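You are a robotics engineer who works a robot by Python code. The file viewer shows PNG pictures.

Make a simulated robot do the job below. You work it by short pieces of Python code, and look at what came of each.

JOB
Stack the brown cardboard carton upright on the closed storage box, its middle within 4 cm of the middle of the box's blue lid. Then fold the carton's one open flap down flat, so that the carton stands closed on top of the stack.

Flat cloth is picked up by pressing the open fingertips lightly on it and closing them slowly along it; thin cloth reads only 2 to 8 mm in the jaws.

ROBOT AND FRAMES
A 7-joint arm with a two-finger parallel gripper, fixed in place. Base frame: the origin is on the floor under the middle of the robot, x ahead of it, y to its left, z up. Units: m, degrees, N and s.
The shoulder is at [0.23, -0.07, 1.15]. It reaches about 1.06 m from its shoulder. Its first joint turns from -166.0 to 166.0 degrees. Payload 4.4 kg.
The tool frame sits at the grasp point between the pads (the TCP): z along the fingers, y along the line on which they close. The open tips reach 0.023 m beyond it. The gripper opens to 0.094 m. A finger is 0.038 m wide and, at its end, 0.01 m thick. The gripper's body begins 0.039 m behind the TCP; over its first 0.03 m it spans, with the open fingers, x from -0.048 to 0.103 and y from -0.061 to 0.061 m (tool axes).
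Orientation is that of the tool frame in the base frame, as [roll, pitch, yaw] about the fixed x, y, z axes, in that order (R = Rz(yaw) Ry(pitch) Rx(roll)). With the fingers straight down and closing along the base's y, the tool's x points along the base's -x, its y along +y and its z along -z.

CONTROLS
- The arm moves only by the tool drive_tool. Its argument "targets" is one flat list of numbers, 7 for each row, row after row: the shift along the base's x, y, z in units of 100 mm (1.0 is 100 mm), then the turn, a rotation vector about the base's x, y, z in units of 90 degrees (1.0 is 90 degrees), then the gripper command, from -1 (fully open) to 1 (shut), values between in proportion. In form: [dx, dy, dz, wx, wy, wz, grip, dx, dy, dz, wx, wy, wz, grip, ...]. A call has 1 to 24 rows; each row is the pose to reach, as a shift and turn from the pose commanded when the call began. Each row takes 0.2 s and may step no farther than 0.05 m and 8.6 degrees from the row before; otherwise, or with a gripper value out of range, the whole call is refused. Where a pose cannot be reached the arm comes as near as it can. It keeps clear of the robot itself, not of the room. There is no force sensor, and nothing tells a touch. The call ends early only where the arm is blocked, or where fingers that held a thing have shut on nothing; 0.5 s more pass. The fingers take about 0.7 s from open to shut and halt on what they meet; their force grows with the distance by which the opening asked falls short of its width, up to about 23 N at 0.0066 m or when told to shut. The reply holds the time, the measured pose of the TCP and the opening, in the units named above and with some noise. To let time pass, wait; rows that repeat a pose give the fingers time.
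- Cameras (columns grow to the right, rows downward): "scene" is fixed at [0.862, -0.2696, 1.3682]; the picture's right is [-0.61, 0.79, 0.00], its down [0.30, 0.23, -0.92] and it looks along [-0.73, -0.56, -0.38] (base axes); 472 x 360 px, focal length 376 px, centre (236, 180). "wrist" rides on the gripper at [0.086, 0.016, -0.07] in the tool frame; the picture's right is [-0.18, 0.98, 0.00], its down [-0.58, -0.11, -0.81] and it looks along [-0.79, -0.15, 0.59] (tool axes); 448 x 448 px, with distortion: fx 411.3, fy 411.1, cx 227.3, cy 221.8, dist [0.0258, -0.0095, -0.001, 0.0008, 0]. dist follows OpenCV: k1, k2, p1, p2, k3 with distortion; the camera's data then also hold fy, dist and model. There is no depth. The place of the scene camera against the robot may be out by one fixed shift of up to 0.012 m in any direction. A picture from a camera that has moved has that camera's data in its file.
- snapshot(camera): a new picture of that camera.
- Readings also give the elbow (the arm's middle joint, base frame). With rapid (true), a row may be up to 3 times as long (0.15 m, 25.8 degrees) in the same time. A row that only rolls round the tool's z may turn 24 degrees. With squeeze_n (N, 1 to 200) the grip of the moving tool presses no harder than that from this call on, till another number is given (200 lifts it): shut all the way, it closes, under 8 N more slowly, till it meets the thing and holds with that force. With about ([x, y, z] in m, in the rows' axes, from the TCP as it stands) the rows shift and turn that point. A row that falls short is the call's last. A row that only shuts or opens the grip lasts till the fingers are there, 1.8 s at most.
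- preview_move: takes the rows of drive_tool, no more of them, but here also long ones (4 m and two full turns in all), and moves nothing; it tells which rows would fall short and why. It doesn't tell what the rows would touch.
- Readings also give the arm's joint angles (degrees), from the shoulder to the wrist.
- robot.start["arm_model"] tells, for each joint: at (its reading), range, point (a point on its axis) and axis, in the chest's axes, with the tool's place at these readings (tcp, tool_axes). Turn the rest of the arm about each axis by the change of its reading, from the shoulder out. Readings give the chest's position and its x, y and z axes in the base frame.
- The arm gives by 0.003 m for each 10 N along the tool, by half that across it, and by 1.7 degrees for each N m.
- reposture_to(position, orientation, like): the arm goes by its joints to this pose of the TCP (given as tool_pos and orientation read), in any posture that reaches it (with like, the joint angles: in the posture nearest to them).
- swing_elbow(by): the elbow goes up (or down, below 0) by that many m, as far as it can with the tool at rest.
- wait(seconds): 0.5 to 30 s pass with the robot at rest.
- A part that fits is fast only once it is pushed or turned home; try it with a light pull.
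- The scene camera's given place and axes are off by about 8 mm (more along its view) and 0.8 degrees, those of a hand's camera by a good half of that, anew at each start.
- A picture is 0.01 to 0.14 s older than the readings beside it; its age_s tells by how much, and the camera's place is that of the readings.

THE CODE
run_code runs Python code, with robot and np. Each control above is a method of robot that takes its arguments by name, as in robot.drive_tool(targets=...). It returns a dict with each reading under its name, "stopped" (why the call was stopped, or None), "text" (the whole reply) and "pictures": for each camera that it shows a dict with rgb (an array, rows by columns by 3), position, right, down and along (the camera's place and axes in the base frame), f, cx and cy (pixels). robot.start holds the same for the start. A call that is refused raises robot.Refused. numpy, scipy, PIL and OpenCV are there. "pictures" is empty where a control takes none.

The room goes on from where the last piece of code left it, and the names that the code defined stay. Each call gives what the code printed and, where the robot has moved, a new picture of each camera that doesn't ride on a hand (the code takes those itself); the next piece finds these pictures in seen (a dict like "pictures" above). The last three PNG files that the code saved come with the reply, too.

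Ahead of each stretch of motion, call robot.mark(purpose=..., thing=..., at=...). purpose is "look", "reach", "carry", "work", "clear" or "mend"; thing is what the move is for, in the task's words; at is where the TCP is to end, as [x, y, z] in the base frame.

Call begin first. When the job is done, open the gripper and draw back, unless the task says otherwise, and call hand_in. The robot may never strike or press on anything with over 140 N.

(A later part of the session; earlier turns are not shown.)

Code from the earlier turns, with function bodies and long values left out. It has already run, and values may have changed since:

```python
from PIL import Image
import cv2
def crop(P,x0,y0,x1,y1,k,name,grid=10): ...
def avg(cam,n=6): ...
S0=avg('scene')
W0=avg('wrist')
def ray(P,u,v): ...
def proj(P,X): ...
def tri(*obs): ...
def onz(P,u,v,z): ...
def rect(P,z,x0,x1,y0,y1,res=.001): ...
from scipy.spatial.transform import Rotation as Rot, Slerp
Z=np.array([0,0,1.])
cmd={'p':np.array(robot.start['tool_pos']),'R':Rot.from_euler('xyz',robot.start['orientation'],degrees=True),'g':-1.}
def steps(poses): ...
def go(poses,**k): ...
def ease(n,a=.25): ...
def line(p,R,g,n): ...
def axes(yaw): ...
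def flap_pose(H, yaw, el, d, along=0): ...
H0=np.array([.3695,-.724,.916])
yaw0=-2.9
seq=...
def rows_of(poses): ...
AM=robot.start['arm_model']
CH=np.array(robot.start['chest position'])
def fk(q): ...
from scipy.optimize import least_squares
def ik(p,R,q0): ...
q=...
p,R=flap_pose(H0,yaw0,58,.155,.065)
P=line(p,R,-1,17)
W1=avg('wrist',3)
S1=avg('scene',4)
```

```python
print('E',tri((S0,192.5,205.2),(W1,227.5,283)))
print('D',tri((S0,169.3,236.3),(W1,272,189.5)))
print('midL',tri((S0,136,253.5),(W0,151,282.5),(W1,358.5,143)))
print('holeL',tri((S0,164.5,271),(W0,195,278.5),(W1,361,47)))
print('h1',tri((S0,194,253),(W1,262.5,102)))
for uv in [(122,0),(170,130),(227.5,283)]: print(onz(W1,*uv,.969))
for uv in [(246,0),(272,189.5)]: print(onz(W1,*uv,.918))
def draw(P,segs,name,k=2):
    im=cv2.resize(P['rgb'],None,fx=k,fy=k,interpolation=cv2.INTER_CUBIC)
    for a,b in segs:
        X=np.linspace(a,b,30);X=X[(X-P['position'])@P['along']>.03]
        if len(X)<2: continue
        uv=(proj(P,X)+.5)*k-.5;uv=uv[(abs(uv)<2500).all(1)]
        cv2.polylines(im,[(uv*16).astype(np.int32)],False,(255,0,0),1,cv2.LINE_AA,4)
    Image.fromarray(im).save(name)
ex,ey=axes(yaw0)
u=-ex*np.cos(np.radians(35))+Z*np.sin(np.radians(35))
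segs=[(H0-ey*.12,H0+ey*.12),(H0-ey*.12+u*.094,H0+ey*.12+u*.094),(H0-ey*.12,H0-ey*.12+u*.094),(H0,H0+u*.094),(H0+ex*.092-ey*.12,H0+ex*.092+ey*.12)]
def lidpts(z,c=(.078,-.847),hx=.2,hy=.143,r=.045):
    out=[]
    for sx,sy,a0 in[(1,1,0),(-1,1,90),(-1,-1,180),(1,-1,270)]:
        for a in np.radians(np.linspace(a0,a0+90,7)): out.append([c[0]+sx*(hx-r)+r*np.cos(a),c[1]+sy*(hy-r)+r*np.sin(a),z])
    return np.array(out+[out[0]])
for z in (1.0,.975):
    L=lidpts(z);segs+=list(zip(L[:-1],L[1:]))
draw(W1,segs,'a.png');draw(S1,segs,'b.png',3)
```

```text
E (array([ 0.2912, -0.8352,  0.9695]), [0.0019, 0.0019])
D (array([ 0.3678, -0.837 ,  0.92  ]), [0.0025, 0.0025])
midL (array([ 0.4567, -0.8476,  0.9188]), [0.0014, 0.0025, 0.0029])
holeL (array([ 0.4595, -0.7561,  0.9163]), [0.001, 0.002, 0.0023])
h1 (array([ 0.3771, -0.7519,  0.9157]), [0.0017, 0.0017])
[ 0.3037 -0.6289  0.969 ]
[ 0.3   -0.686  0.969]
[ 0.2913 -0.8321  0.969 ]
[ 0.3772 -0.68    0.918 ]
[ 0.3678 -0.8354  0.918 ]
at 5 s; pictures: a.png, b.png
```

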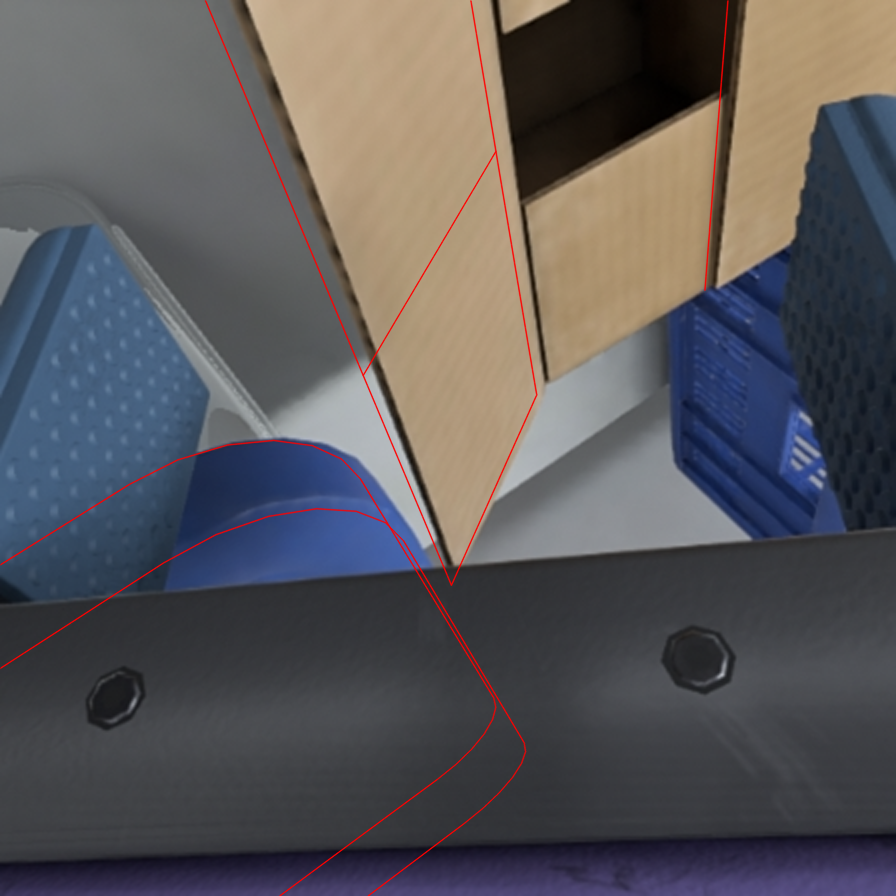

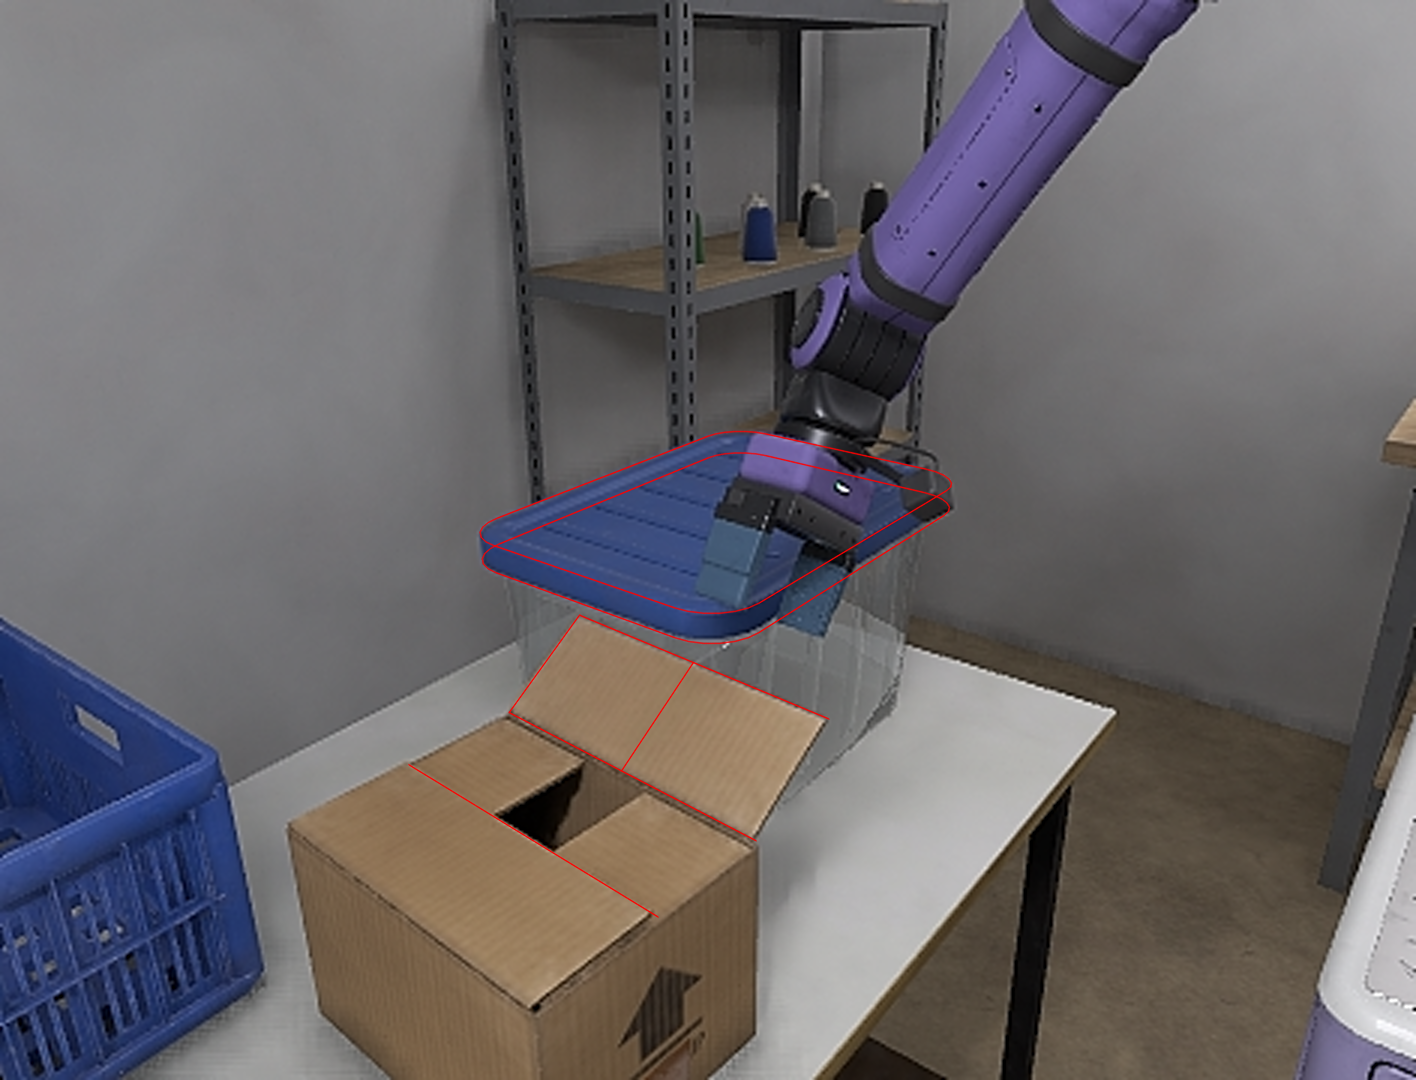

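```python
from scipy.interpolate import PchipInterpolator
H0=np.array([.372,-.722,.917]);yaw0=-3.2
def boxpts(x,y,z,n=7): return np.stack(np.meshgrid(np.linspace(*x,n),np.linspace(*y,n),np.linspace(*z,n)),-1).reshape(-1,3)
GP=np.vstack([boxpts((-.019,.019),(.047,.061),(-.039,.023)),boxpts((-.019,.019),(-.061,-.047),(-.039,.023)),boxpts((-.048,.103),(-.061,.061),(-.11,-.039),11)])
def lid_d(X,c=(.079,-.847),hx=.201,hy=.144,r=.045):
    q=np.abs(X[:,:2]-c)-[hx-r,hy-r];d2=np.linalg.norm(np.maximum(q,0),axis=1)+np.minimum(q.max(1),0)-r;dz=X[:,2]-1.003
    return (np.hypot(np.maximum(d2,0),np.maximum(dz,0))+np.minimum(np.maximum(d2,dz),0)).min()
K=np.array([(58,.155,.065),(57,.11,.058),(61,.078,.046),(72,.070,.024),(85,.068,0)])
f=PchipInterpolator([0,.3,.55,.77,1],K)
P=[(*flap_pose(H0,yaw0,*f(s)),-1) for s in ease(12)]
print(steps(P))
ex,ey=axes(yaw0);tip=H0+.092*(-ex*np.cos(np.radians(35))+Z*np.sin(np.radians(35)))
for p,R,g in P: print(p,round(lid_d(p+R.apply(GP)),4),R.inv().apply(tip-p))
```

```text
(12, np.float64(0.016829499148094416), np.float64(6.117471290983362))
[ 0.2948 -0.6528  1.0456] 0.035 [-0.0648 -0.0357  0.0672]
[ 0.2986 -0.6539  1.0376] 0.034 [-0.0639 -0.0351  0.0581]
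[ 0.3055 -0.6563  1.0253] 0.0221 [-0.0619 -0.0346  0.0438]
[ 0.3138 -0.66    1.0118] 0.0082 [-0.0587 -0.0345  0.0277]
[ 0.3234 -0.6645  0.9987] -0.0032 [-0.0547 -0.0355  0.0118]
[ 0.3336 -0.6707  0.9878] -0.0058 [-0.049  -0.0386 -0.0016]
[ 0.3406 -0.6792  0.9838] -0.0055 [-0.041  -0.0435 -0.0062]
[ 0.3487 -0.6916  0.9834] -0.0029 [-0.029  -0.0519 -0.005 ]
[ 0.3556 -0.7036  0.9839] 0.0054 [-0.0174 -0.0597 -0.0008]
[ 0.3614 -0.7136  0.9844] 0.0158 [-0.0078 -0.0658  0.004 ]
[ 0.3649 -0.7197  0.9846] 0.0218 [-0.0019 -0.0693  0.0076]
[ 0.3661 -0.7217  0.9847] 0.0233 [ 0.     -0.0705  0.0089]
at 5 s; pictures: none, as the robot has not moved
```

```python
K=np.array([(58,.155,.065),(57,.11,.066),(63,.079,.061),(75,.070,.032),(85,.068,0)])
f=PchipInterpolator([0,.28,.5,.76,1],K)
P=[(*flap_pose(H0,yaw0,*f(s)),-1) for s in ease(12)]
cl=min(lid_d(p+R.apply(GP)) for p,R in [flap_pose(H0,yaw0,*f(s)) for s in np.linspace(0,1,60)]);print(steps(P),cl)
if cl>.005:
    robot.mark(purpose="reach",thing="the carton's open flap",at=[float(x) for x in P[-1][0]])
    P+=[(P[-1][0],P[-1][1],g) for g in(-.6,-.2,.2,.6,1)]
    r=go(P)
    W2=avg('wrist',3);S2=avg('scene',4)
    crop(W2,0,0,448,448,2,'a.png',20);crop(S2,85,100,335,360,4,'b.png')
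```

```text
(12, np.float64(0.018636644991646825), np.float64(5.512888774589582)) 0.0053368647818804104
t: 9.4
tool_pos: [0.3649, -0.7193, 0.9858]
orientation: [174.7, -0.1, 86.9]
opening: 0.0025
joint angles: [66.6, 46.4, -19.0, 94.8, 28.3, 42.8, -8.1]
elbow: [0.363, -0.4107, 1.4429]
joints allow a turn about the tool's z of: [200.0, -230.0]
chest position: [0.2319, -0.0016, 1.1498]
chest axes: [[1.0, 0.0, -0.001], [0.0, 1.0, 0.0013], [0.001, -0.0013, 1.0]]
stopped None cmd [ 0.3661 -0.7217  0.9847] [175.   -0.   86.8]
at 9 s; pictures: scene, a.png, b.png
```

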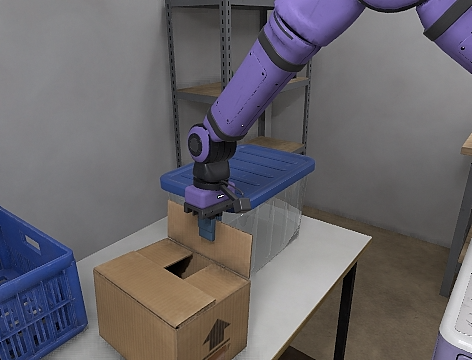

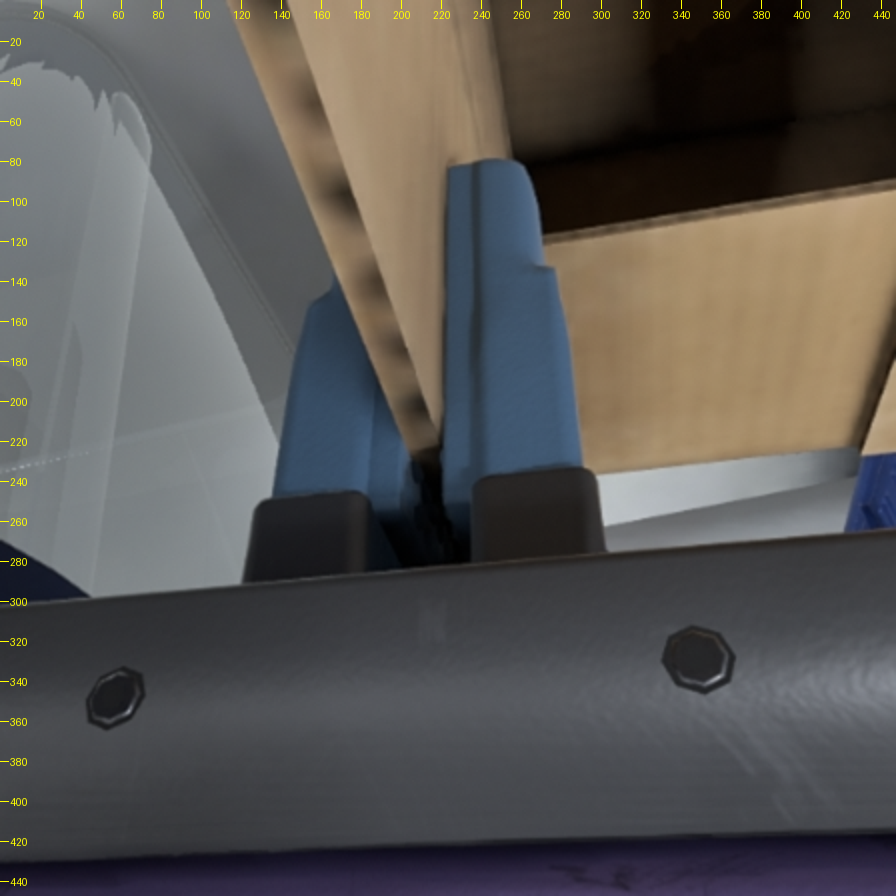

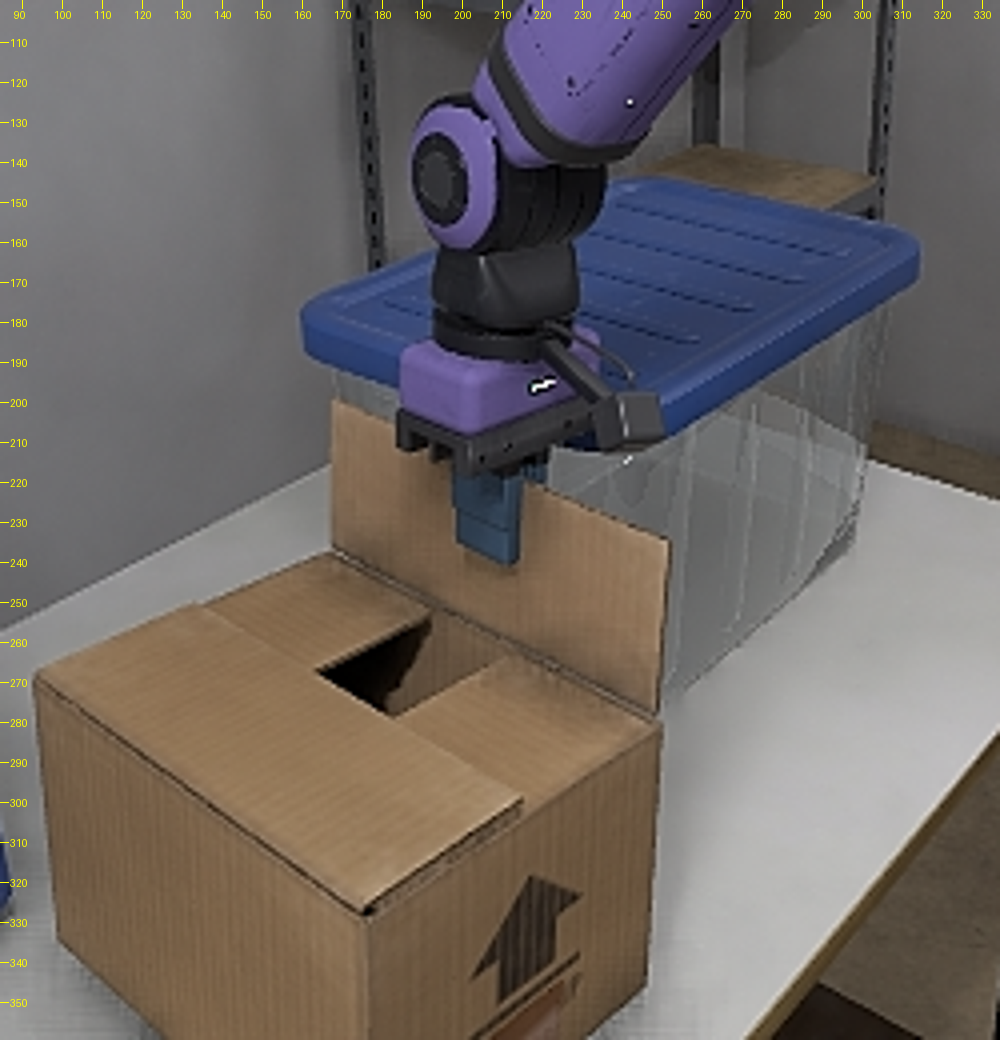

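```python
crop(S2,85,195,285,360,6,'a.png')
# carton frame: origin at hinge middle; x across, y along the hinge, z up
Rc0=Rot.from_euler('z',yaw0,degrees=True)
ref={'A':onz(S0,95.5,274.5,.919),'B':onz(S0,177.5,335.5,.915),'C':onz(S0,251.5,281,.914),'D':onz(S0,168.5,238,.915),'bA':onz(S0,106.3,337,.754),'bC':onz(S0,251.3,344,.754),'mR':onz(S0,216.5,303.2,.919),'mL':onz(S0,136,253.5,.919),'hR':onz(S0,184,283,.917),'hL':onz(S0,164.5,271,.917)}
loc={k:Rc0.inv().apply(v-H0) for k,v in ref.items()}
for k,v in loc.items(): print(k,v)
def fitc(P,obs,H,yaw):
    def f(x):
        R=Rot.from_euler('xyz',x[3:],degrees=True)
        return (proj(P,x[:3]+R.apply([loc[k] for k in obs]))-np.array(list(obs.values()))).ravel()
    s=least_squares(f,np.r_[H,0,0,yaw]);print('hinge',s.x[:3],'rpy',s.x[3:],'rms',np.sqrt(np.mean(s.fun**2)));return s.x
fitc(S2,{'A':(92.7,268),'B':(176.3,327),'C':(249.5,279.5),'D':(166.8,237),'bA':(98.7,334.7),'bC':(246,345.7),'mR':(215,299),'mL':(133.8,250),'hR':(182.3,278.5),'hL':(163,267)},H0,yaw0)
```

```text
A [ 0.1846 -0.1192  0.002 ]
B [ 0.181   0.1152 -0.002 ]
C [-0.0021  0.1183 -0.003 ]
D [ 0.001  -0.1215 -0.002 ]
bA [ 0.1818 -0.1253 -0.163 ]
bC [-0.0041  0.1195 -0.163 ]
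mR [0.0906 0.1141 0.002 ]
mL [ 0.0904 -0.12    0.002 ]
hR [0.0886 0.0281 0.    ]
hL [ 0.0886 -0.0289  0.    ]
hinge [ 0.3727 -0.7265  0.9185] rpy [-0.0517 -4.2363 -2.6147] rms 0.23248966757079112
at 9 s; pictures: a.png
```

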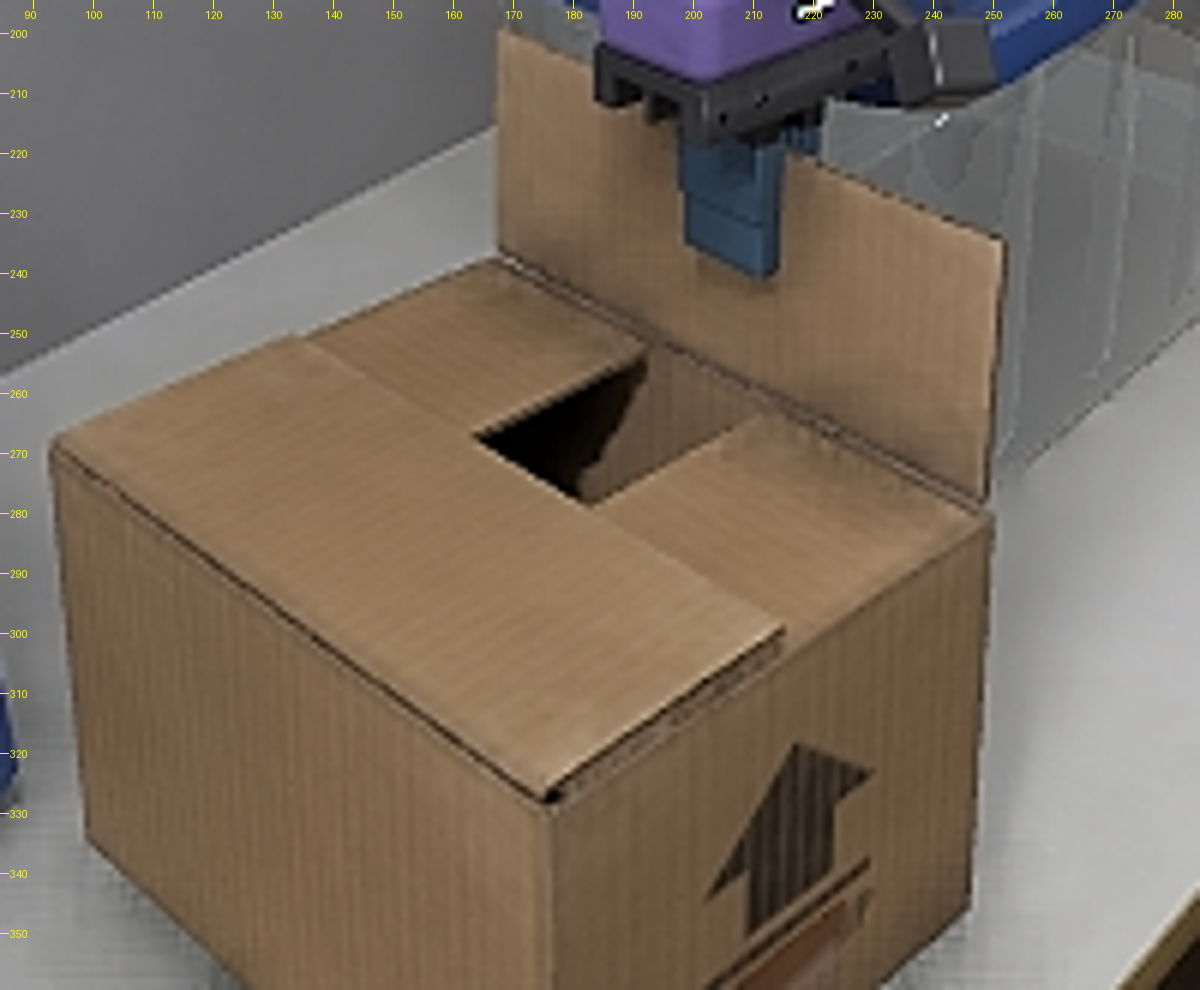

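```python
H1=H0+ex*.06+Z*.09
p,R=flap_pose(H1,yaw0,85,.068)
robot.mark(purpose="carry",thing="the brown cardboard carton",at=[float(x) for x in p])
P=line(p,R,1,9);print(steps(P))
r=go(P)
W3=avg('wrist',3);S3=avg('scene',4)
crop(W3,0,0,448,448,2,'a.png',20);crop(S3,40,150,280,360,5,'b.png')
```

```text
(9, np.float64(0.016024672335395593), np.float64(0.0))
t: 11.5
tool_pos: [0.4267, -0.723, 1.0734]
orientation: [174.8, -0.2, 86.8]
opening: 0.0025
joint angles: [60.0, 41.5, -22.1, 90.0, 24.9, 52.0, 0.8]
elbow: [0.3846, -0.3704, 1.4774]
joints allow a turn about the tool's z of: [200.0, -230.0]
chest position: [0.232, -0.0017, 1.1498]
chest axes: [[1.0, 0.0, -0.0011], [0.0, 1.0, 0.0013], [0.0011, -0.0013, 1.0]]
stopped None cmd [ 0.426  -0.725   1.0747] [175.   -0.   86.8]
at 12 s; pictures: scene, a.png, b.png
```

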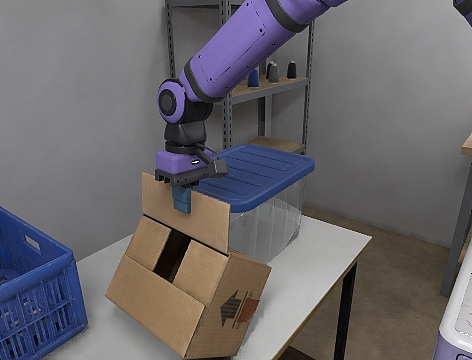

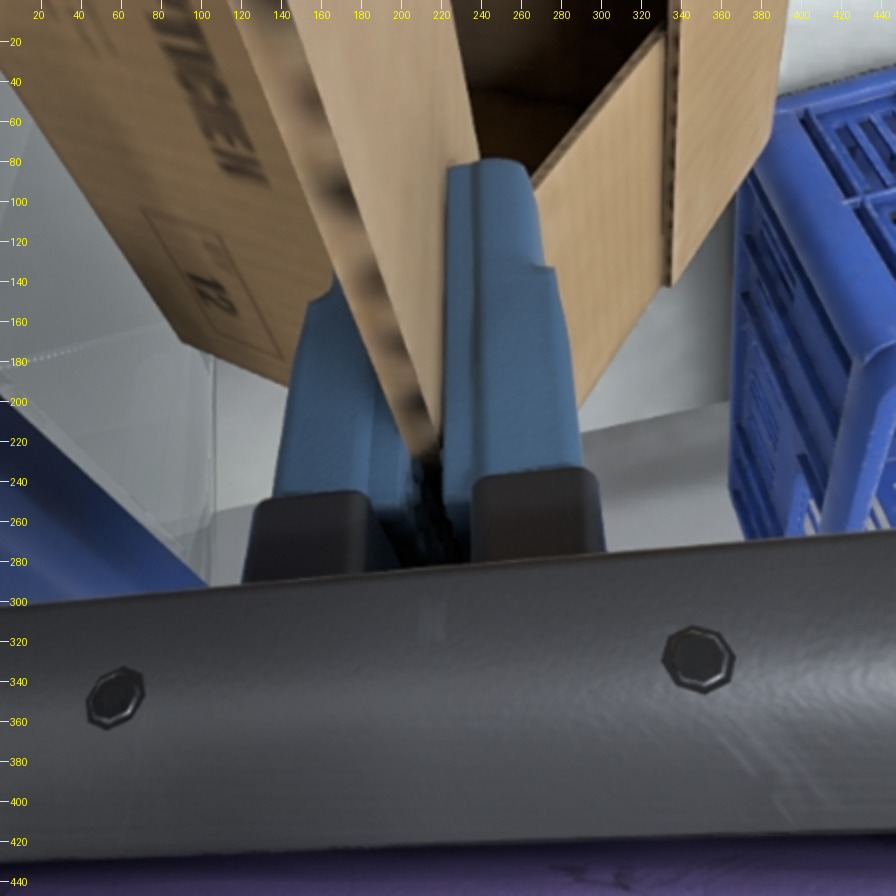

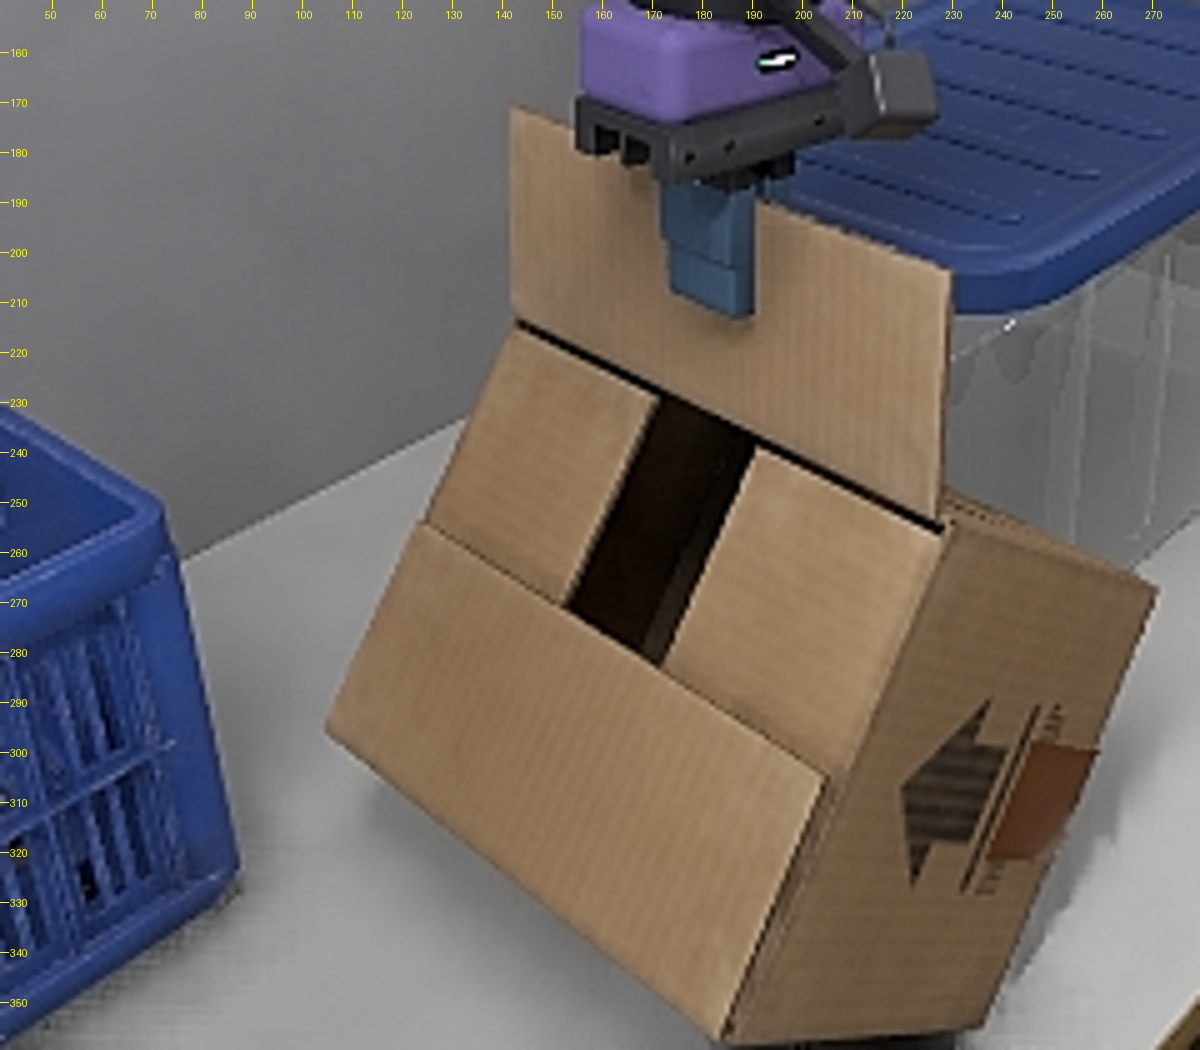

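```python
loc['bB']=np.array([.183,.119,-.163])
x3=fitc(S3,{'A':(104.7,295.5),'B':(184.5,356),'C':(229,254),'D':(142,214.5),'bC':(271.3,267.5),'bB':(236,355),'mR':(204.3,305),'mL':(123.3,253.7),'hR':(172,283),'hL':(152.3,270.7)},H1,yaw0)
```

```text
hinge [ 0.4306 -0.731   0.9999] rpy [ 0.0808 52.9115 -2.9755] rms 0.5580866560845568
at 12 s; pictures: none, as the robot has not moved
```

```python
CP=boxpts((-.004,.186),(-.126,.12),(-.165,.002),13)
def carton_pts(H,yaw,tilt): return H+Rot.from_euler('xyz',[0,tilt,yaw],degrees=True).apply(CP)
K=np.array([(*H1,yaw0,85),(.43,-.727,1.14,-10,79),(.385,-.755,1.262,-30,69),(.24,-.86,1.295,-63,58),(.081,-.965,1.275,-90,50)])
f=PchipInterpolator([0,.21,.42,.7,1],K)
def pz(s):
    k=f(s);return (*flap_pose(k[:3],k[3],k[4],.068),1)
P=[pz(s) for s in ease(22)];print(steps(P))
for t in (20,35,53,60): print(t,np.round([lid_d(carton_pts(f(s)[:3],f(s)[3],t)) for s in np.linspace(0,1,16)],3))
print(robot.preview_move(targets=rows_of(P))['text'])
```

```text
(22, np.float64(0.04417079352942513), np.float64(7.9203123957201385))
20 [0.085 0.083 0.077 0.07  0.06  0.073 0.092 0.091 0.079 0.069 0.073 0.073
 0.073 0.075 0.079 0.082]
35 [0.047 0.045 0.04  0.033 0.046 0.067 0.073 0.061 0.039 0.045 0.05  0.05
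 0.049 0.045 0.039 0.043]
53 [0.011 0.009 0.004 0.018 0.034 0.039 0.032 0.02  0.031 0.039 0.044 0.044
 0.043 0.039 0.033 0.024]
60 [ 0.    -0.002  0.001  0.015  0.024  0.025  0.013  0.024  0.035  0.043
  0.048  0.048  0.047  0.043  0.037  0.028]
every row is in reach
at 12 s; pictures: scene
```

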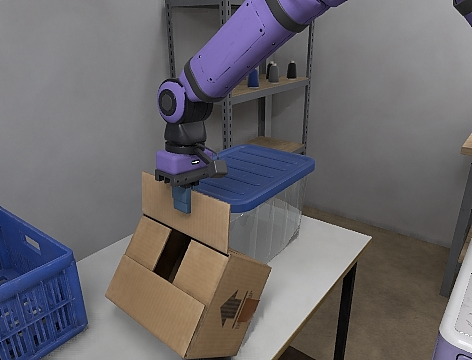

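```python
K=np.array([(*H1,yaw0,85),(.455,-.722,1.06,-4,83),(.452,-.724,1.155,-12,78),(.395,-.755,1.268,-31,69),(.24,-.86,1.295,-63,58),(.081,-.965,1.275,-90,50)])
f=PchipInterpolator([0,.09,.24,.44,.72,1],K)
P=[pz(s) for s in ease(24)];print(steps(P))
cl=[lid_d(carton_pts(f(s)[:3],f(s)[3],53)) for s in np.linspace(0,1,31)];print(np.round(cl,3))
if min(cl)>.01:
    robot.mark(purpose="carry",thing="the brown cardboard carton",at=[float(x) for x in P[-1][0]])
    r=go(P)
    W4=avg('wrist',1);S4=avg('scene',1)
    crop(W4,0,0,448,448,2,'a.png',20);crop(S4,140,10,340,220,5,'b.png')
```

```text
(24, np.float64(0.04123981495026019), np.float64(6.988090459310784))
[0.011 0.023 0.031 0.032 0.029 0.027 0.035 0.043 0.051 0.055 0.056 0.055
 0.049 0.04  0.028 0.027 0.031 0.035 0.039 0.041 0.043 0.044 0.044 0.044
 0.043 0.041 0.039 0.036 0.033 0.029 0.024]
t: 16.8
tool_pos: [0.0809, -0.9211, 1.3268]
orientation: [140.3, -0.2, 0.3]
opening: 0.0025
joint angles: [83.5, 45.0, -39.6, 57.1, 48.2, 51.0, 55.6]
elbow: [0.2429, -0.4246, 1.4543]
joints allow a turn about the tool's z of: [120.0, -270.0]
chest position: [0.2316, -0.0019, 1.1498]
chest axes: [[1.0, 0.0, -0.0007], [0.0, 1.0, 0.0015], [0.0007, -0.0015, 1.0]]
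stopped None cmd [ 0.081  -0.9213  1.3271] [140.   0.   0.]
at 17 s; pictures: scene, a.png, b.png
```

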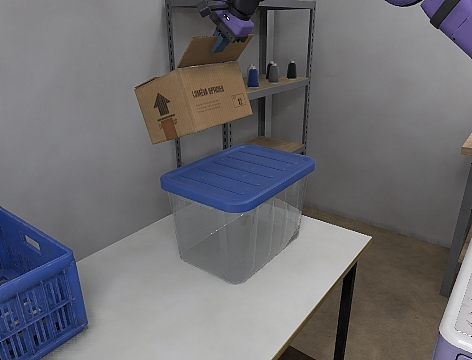

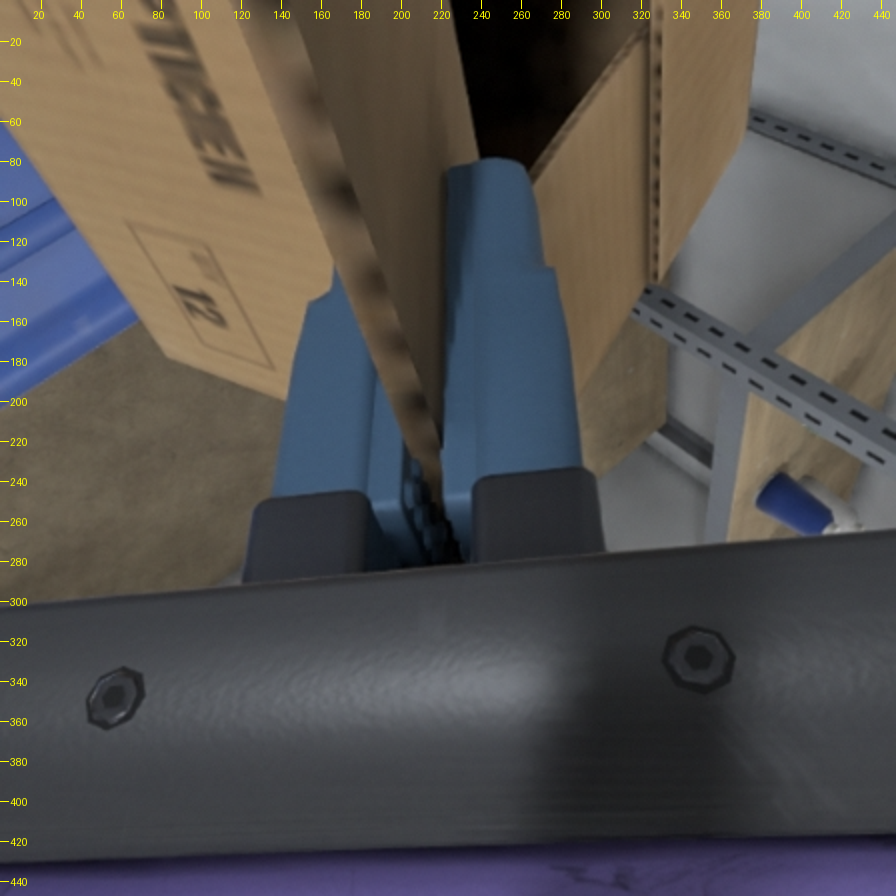

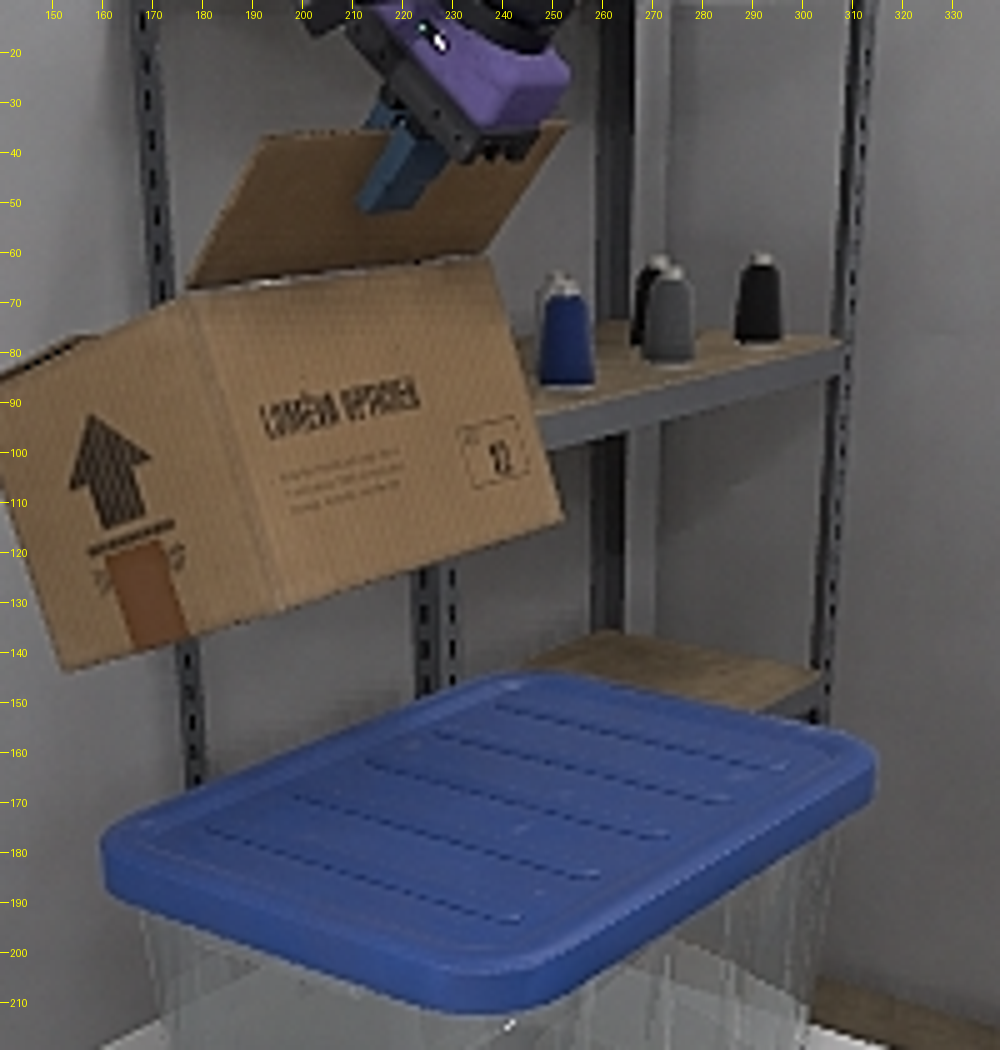

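```python
S4=avg('scene',5)
crop(S4,125,20,265,155,8,'a.png')
loc['bD']=np.array([-.002,-.124,-.163])
x4=fitc(S4,{'C':(177,68.5),'D':(237.3,60.7),'bC':(194.7,132),'bB':(152.3,144),'bD':(252.3,113),'mR':(156,76.5),'B':(134,88)},np.array([.081,-.965,1.275]),-90)
R4=Rot.from_euler('xyz',x4[3:],degrees=True)
print('centre bottom',x4[:3]+R4.apply([.09,-.003,-.163]),'P',x4[:3]+R4.apply([.183,-.003,-.163]))
H=np.array([.081,-.965,1.275]);Rn=Rot.from_euler('xyz',[0,20,-90],degrees=True)
def boxsegs(H,R):
    c={(i,j,k):H+R.apply([(-.003,.183)[i],(-.125,.119)[j],(-.163,-.001)[k]]) for i in(0,1) for j in(0,1) for k in(0,1)}
    return [(c[a],c[b]) for a in c for b in c if a<b and sum(x!=y for x,y in zip(a,b))==1]
draw(S4,boxsegs(H,Rn),'b.png',3)
```

```text
hinge [ 0.0799 -0.9614  1.2707] rpy [ -0.6583  20.0265 -91.0817] rms 0.8046404681398678
centre bottom [ 0.0745 -0.99    1.0868] P [ 0.0729 -1.0774  1.0549]
at 17 s; pictures: a.png, b.png
```

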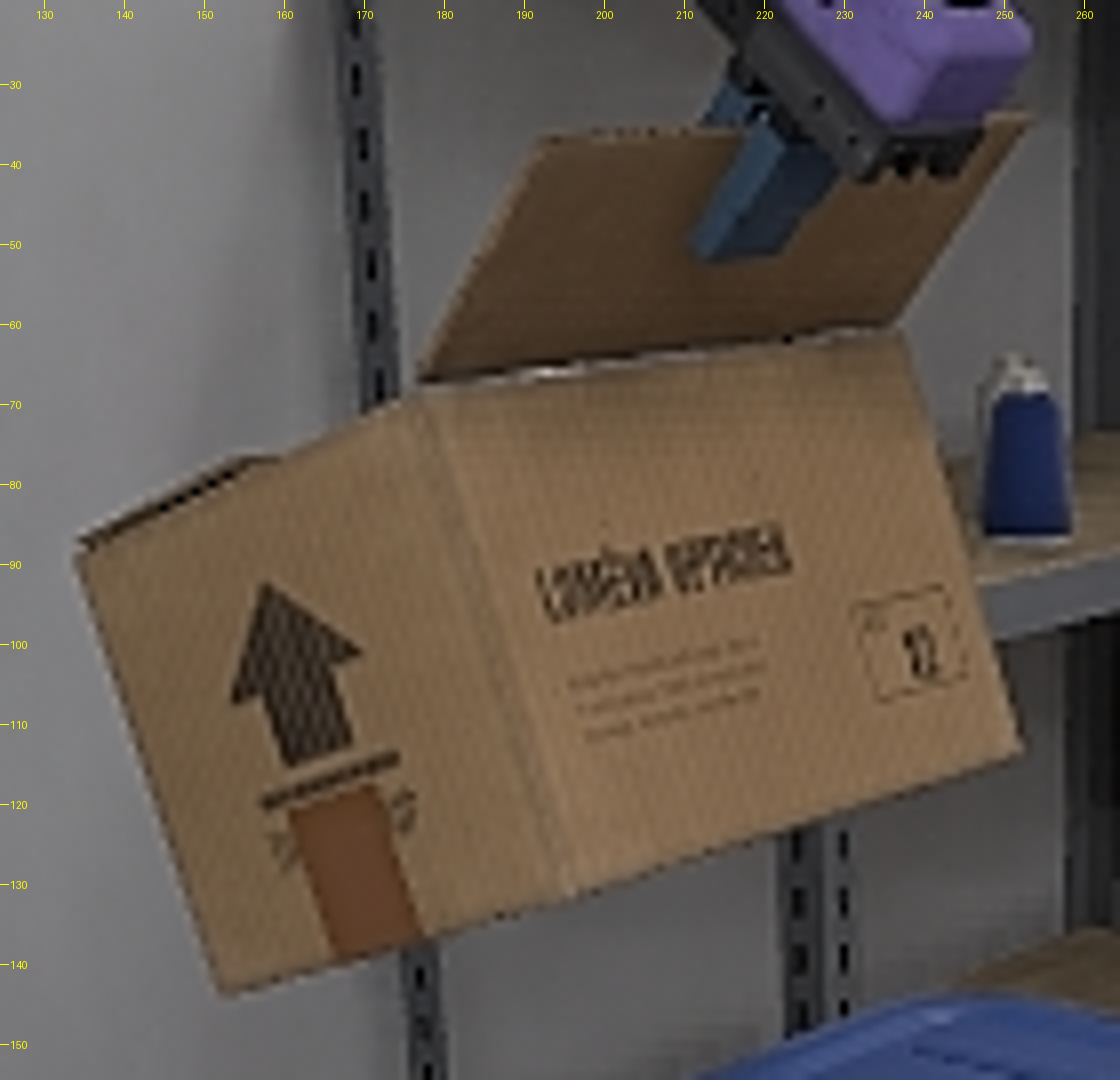

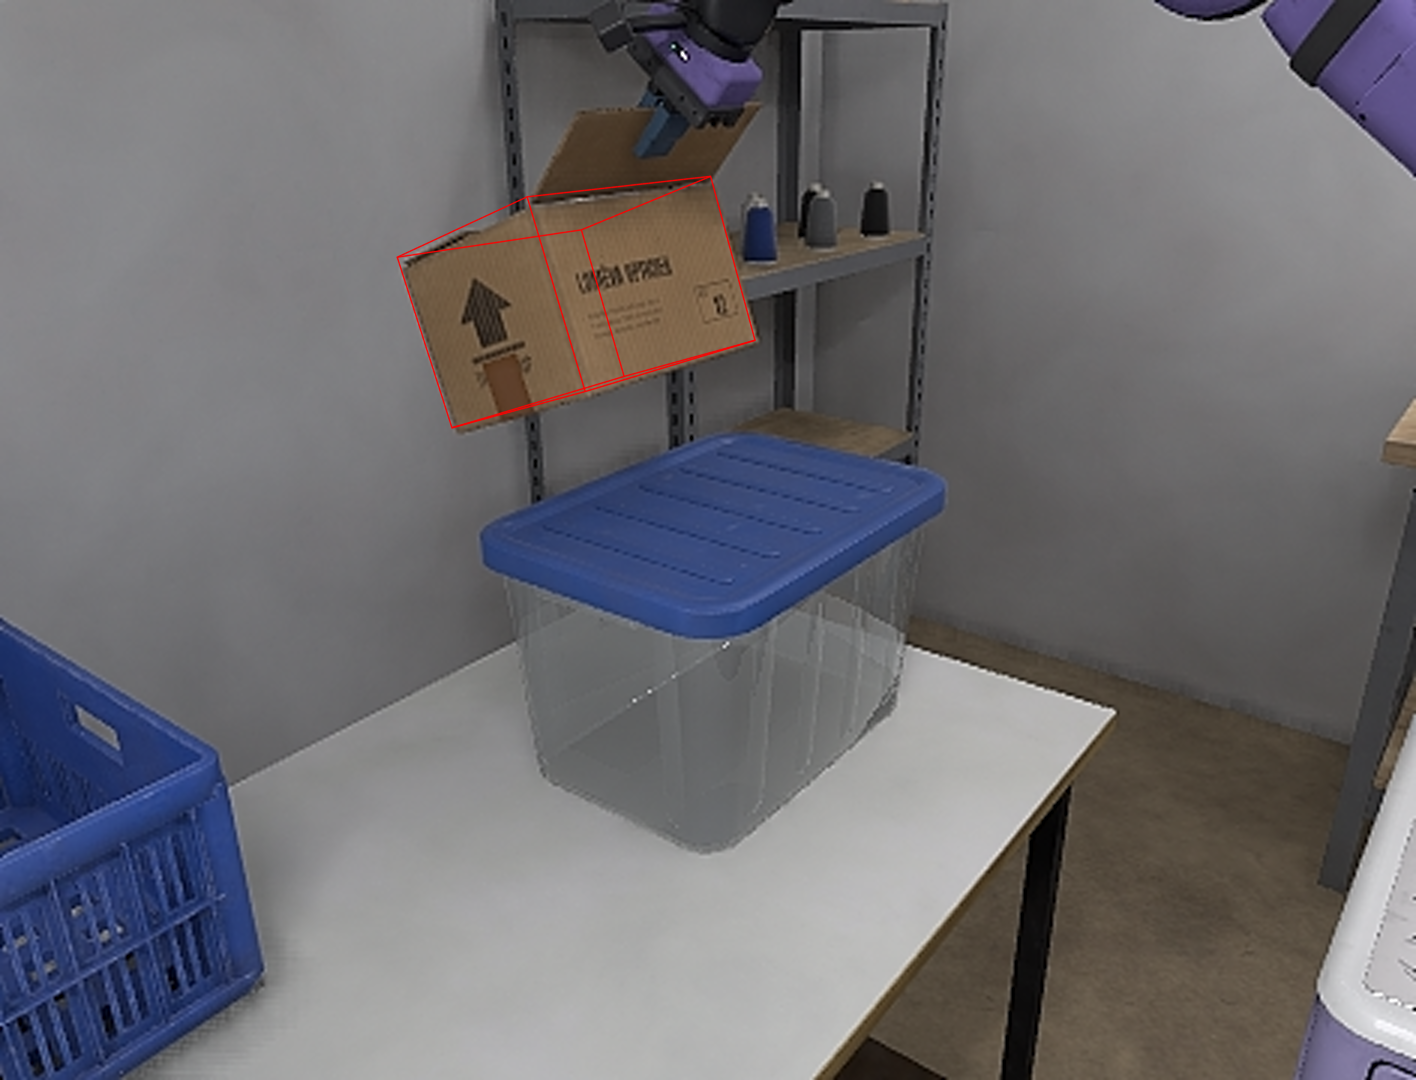

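```python
def Harc(t,Py=-.943,Pz=1.001):
    t=np.radians(t);return np.array([.082,Py+.183*np.cos(t)-.163*np.sin(t),Pz+.183*np.sin(t)+.163*np.cos(t)])
K=np.array([(.081,-.965,1.275,-90,50),(.082,-.875,1.25,-90,50),(*Harc(20),-90,50),(*Harc(14),-90,54),(*Harc(7),-90,67),(*Harc(0),-90,82)])
f=PchipInterpolator([0,.33,.55,.69,.85,1],K)
P=[pz(s) for s in ease(17)];print(steps(P),K[-1])
robot.mark(purpose="carry",thing="the brown cardboard carton",at=[float(x) for x in P[-1][0]])
r=go(P)
W5=avg('wrist',3);S5=avg('scene',5)
crop(W5,0,0,448,448,2,'a.png',20);crop(S5,150,50,330,220,6,'b.png')
```

```text
(17, np.float64(0.022120052752582435), np.float64(7.2632192308363885)) [  0.082  -0.76    1.164 -90.     82.   ]
t: 20.6
tool_pos: [0.0827, -0.7485, 1.2303]
orientation: [171.8, -0.1, -0.1]
opening: 0.0025
joint angles: [74.7, 37.0, -45.0, 82.8, 31.8, 64.4, 55.7]
elbow: [0.2815, -0.3716, 1.5063]
joints allow a turn about the tool's z of: [130.0, -290.0]
chest position: [0.2317, -0.0016, 1.1498]
chest axes: [[1.0, 0.0, -0.0008], [0.0, 1.0, 0.0013], [0.0008, -0.0013, 1.0]]
stopped None cmd [ 0.082  -0.7505  1.2313] [172.   0.   0.]
at 21 s; pictures: scene, a.png, b.png
```

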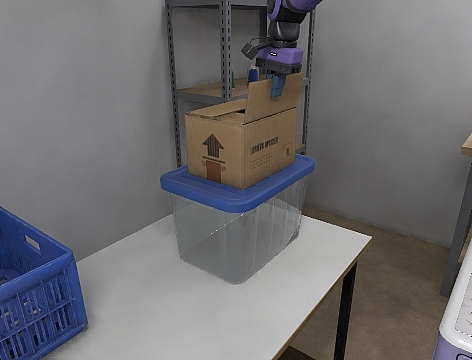

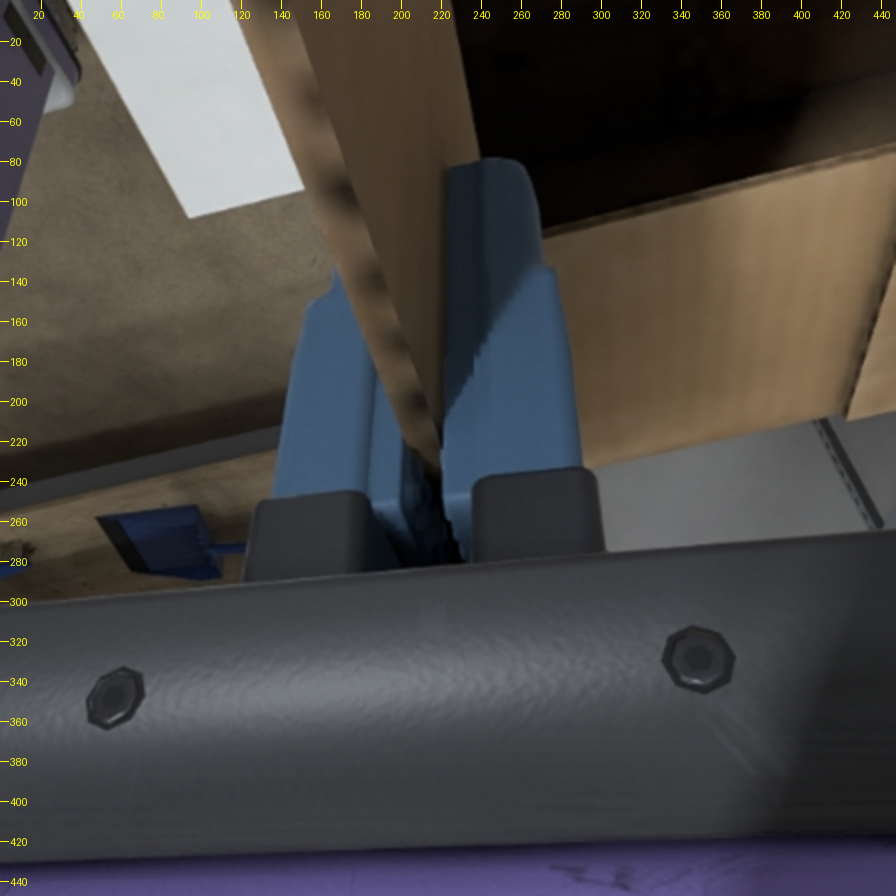

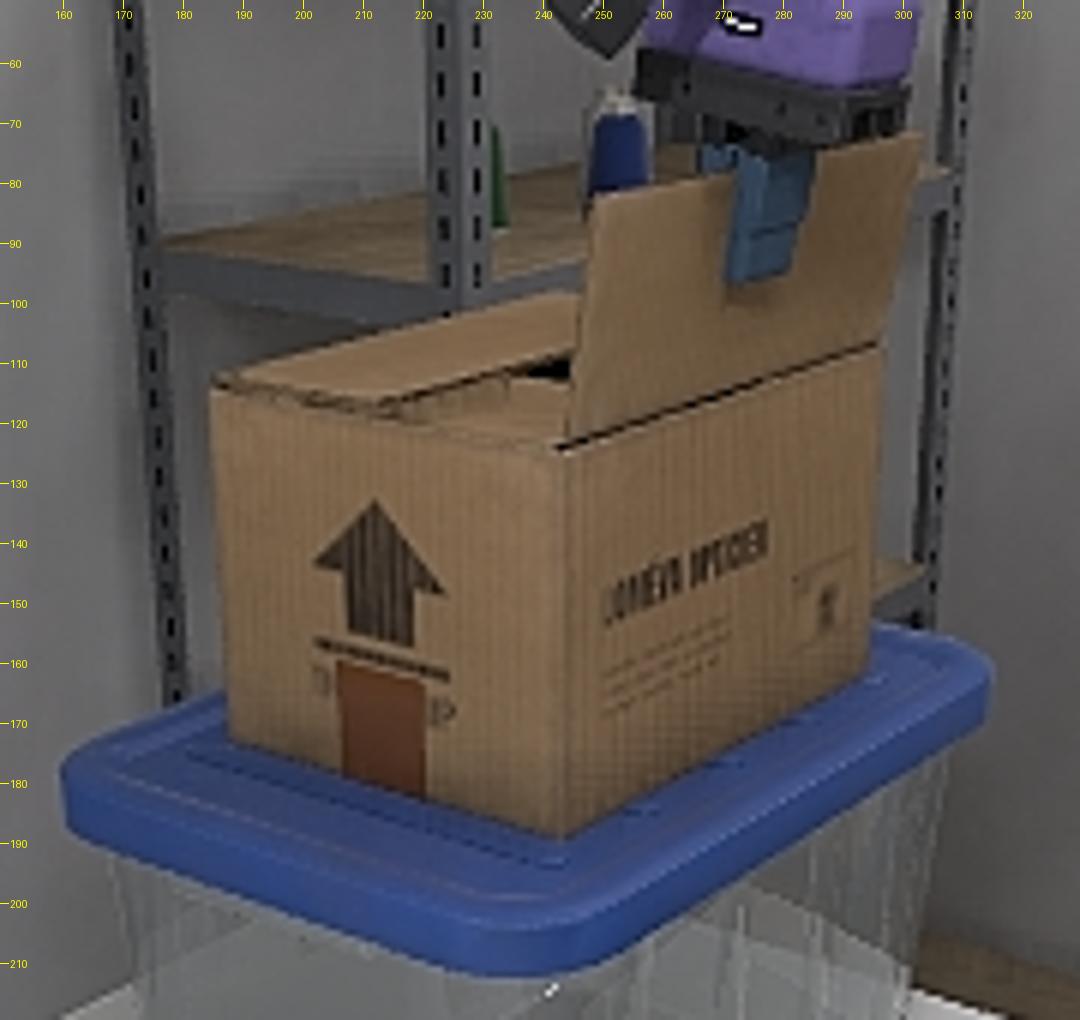

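```python
x5=fitc(S5,{'C':(243,125),'D':(297,107),'bC':(243,189.5),'bB':(187.7,172.5),'bD':(294,161.3),'mR':(212,116),'B':(184.5,114)},np.array([.082,-.76,1.164]),-90)
R5=Rot.from_euler('xyz',x5[3:],degrees=True)
print('centre bottom',x5[:3]+R5.apply([.09,-.003,-.163]),'P',x5[:3]+R5.apply([.183,-.003,-.163]),'near',x5[:3]+R5.apply([0,-.003,-.163]))
for uv in[(243,189.5),(187.7,172.5),(294,161.3)]: print(onz(S5,*uv,.999))
# opening angle from the wrist: project the closed flap's far corner
for W,Hh,yw,uv in[(W2,H0,yaw0,(430,225)),(W5,np.array([.0827,-.758,1.163]),-90,(423,209))]:
    print(uv,[(t,proj(W,Hh+Rot.from_euler('xyz',[0,t,yw],degrees=True).apply(loc['mL']))[0].round(1)) for t in(-4.2,-2,0,2)])
draw(S5,boxsegs(np.array([.082,-.758,1.162]),Rot.from_euler('z',-90,degrees=True)),'b.png',3)
```

```text
hinge [ 0.0829 -0.7573  1.1639] rpy [ -0.6227   0.2174 -91.0379] rms 0.6965504994203422
centre bottom [ 0.0765 -0.8466  1.0006] P [ 0.0748 -0.9396  1.0002] near [ 0.0782 -0.7566  1.0009]
[ 0.1954 -0.7586  0.999 ]
[ 0.1958 -0.9427  0.999 ]
[-0.056  -0.7604  0.999 ]
(430, 225) [(-4.2, array([426.5, 221.8])), (-2, array([424.7, 216.9])), (0, array([422.8, 212.6])), (2, array([420.8, 208.4]))]
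(423, 209) [(-4.2, array([419.4, 212.7])), (-2, array([417.3, 208. ])), (0, array([415.2, 203.9])), (2, array([413. , 199.8]))]
at 21 s; pictures: b.png
```

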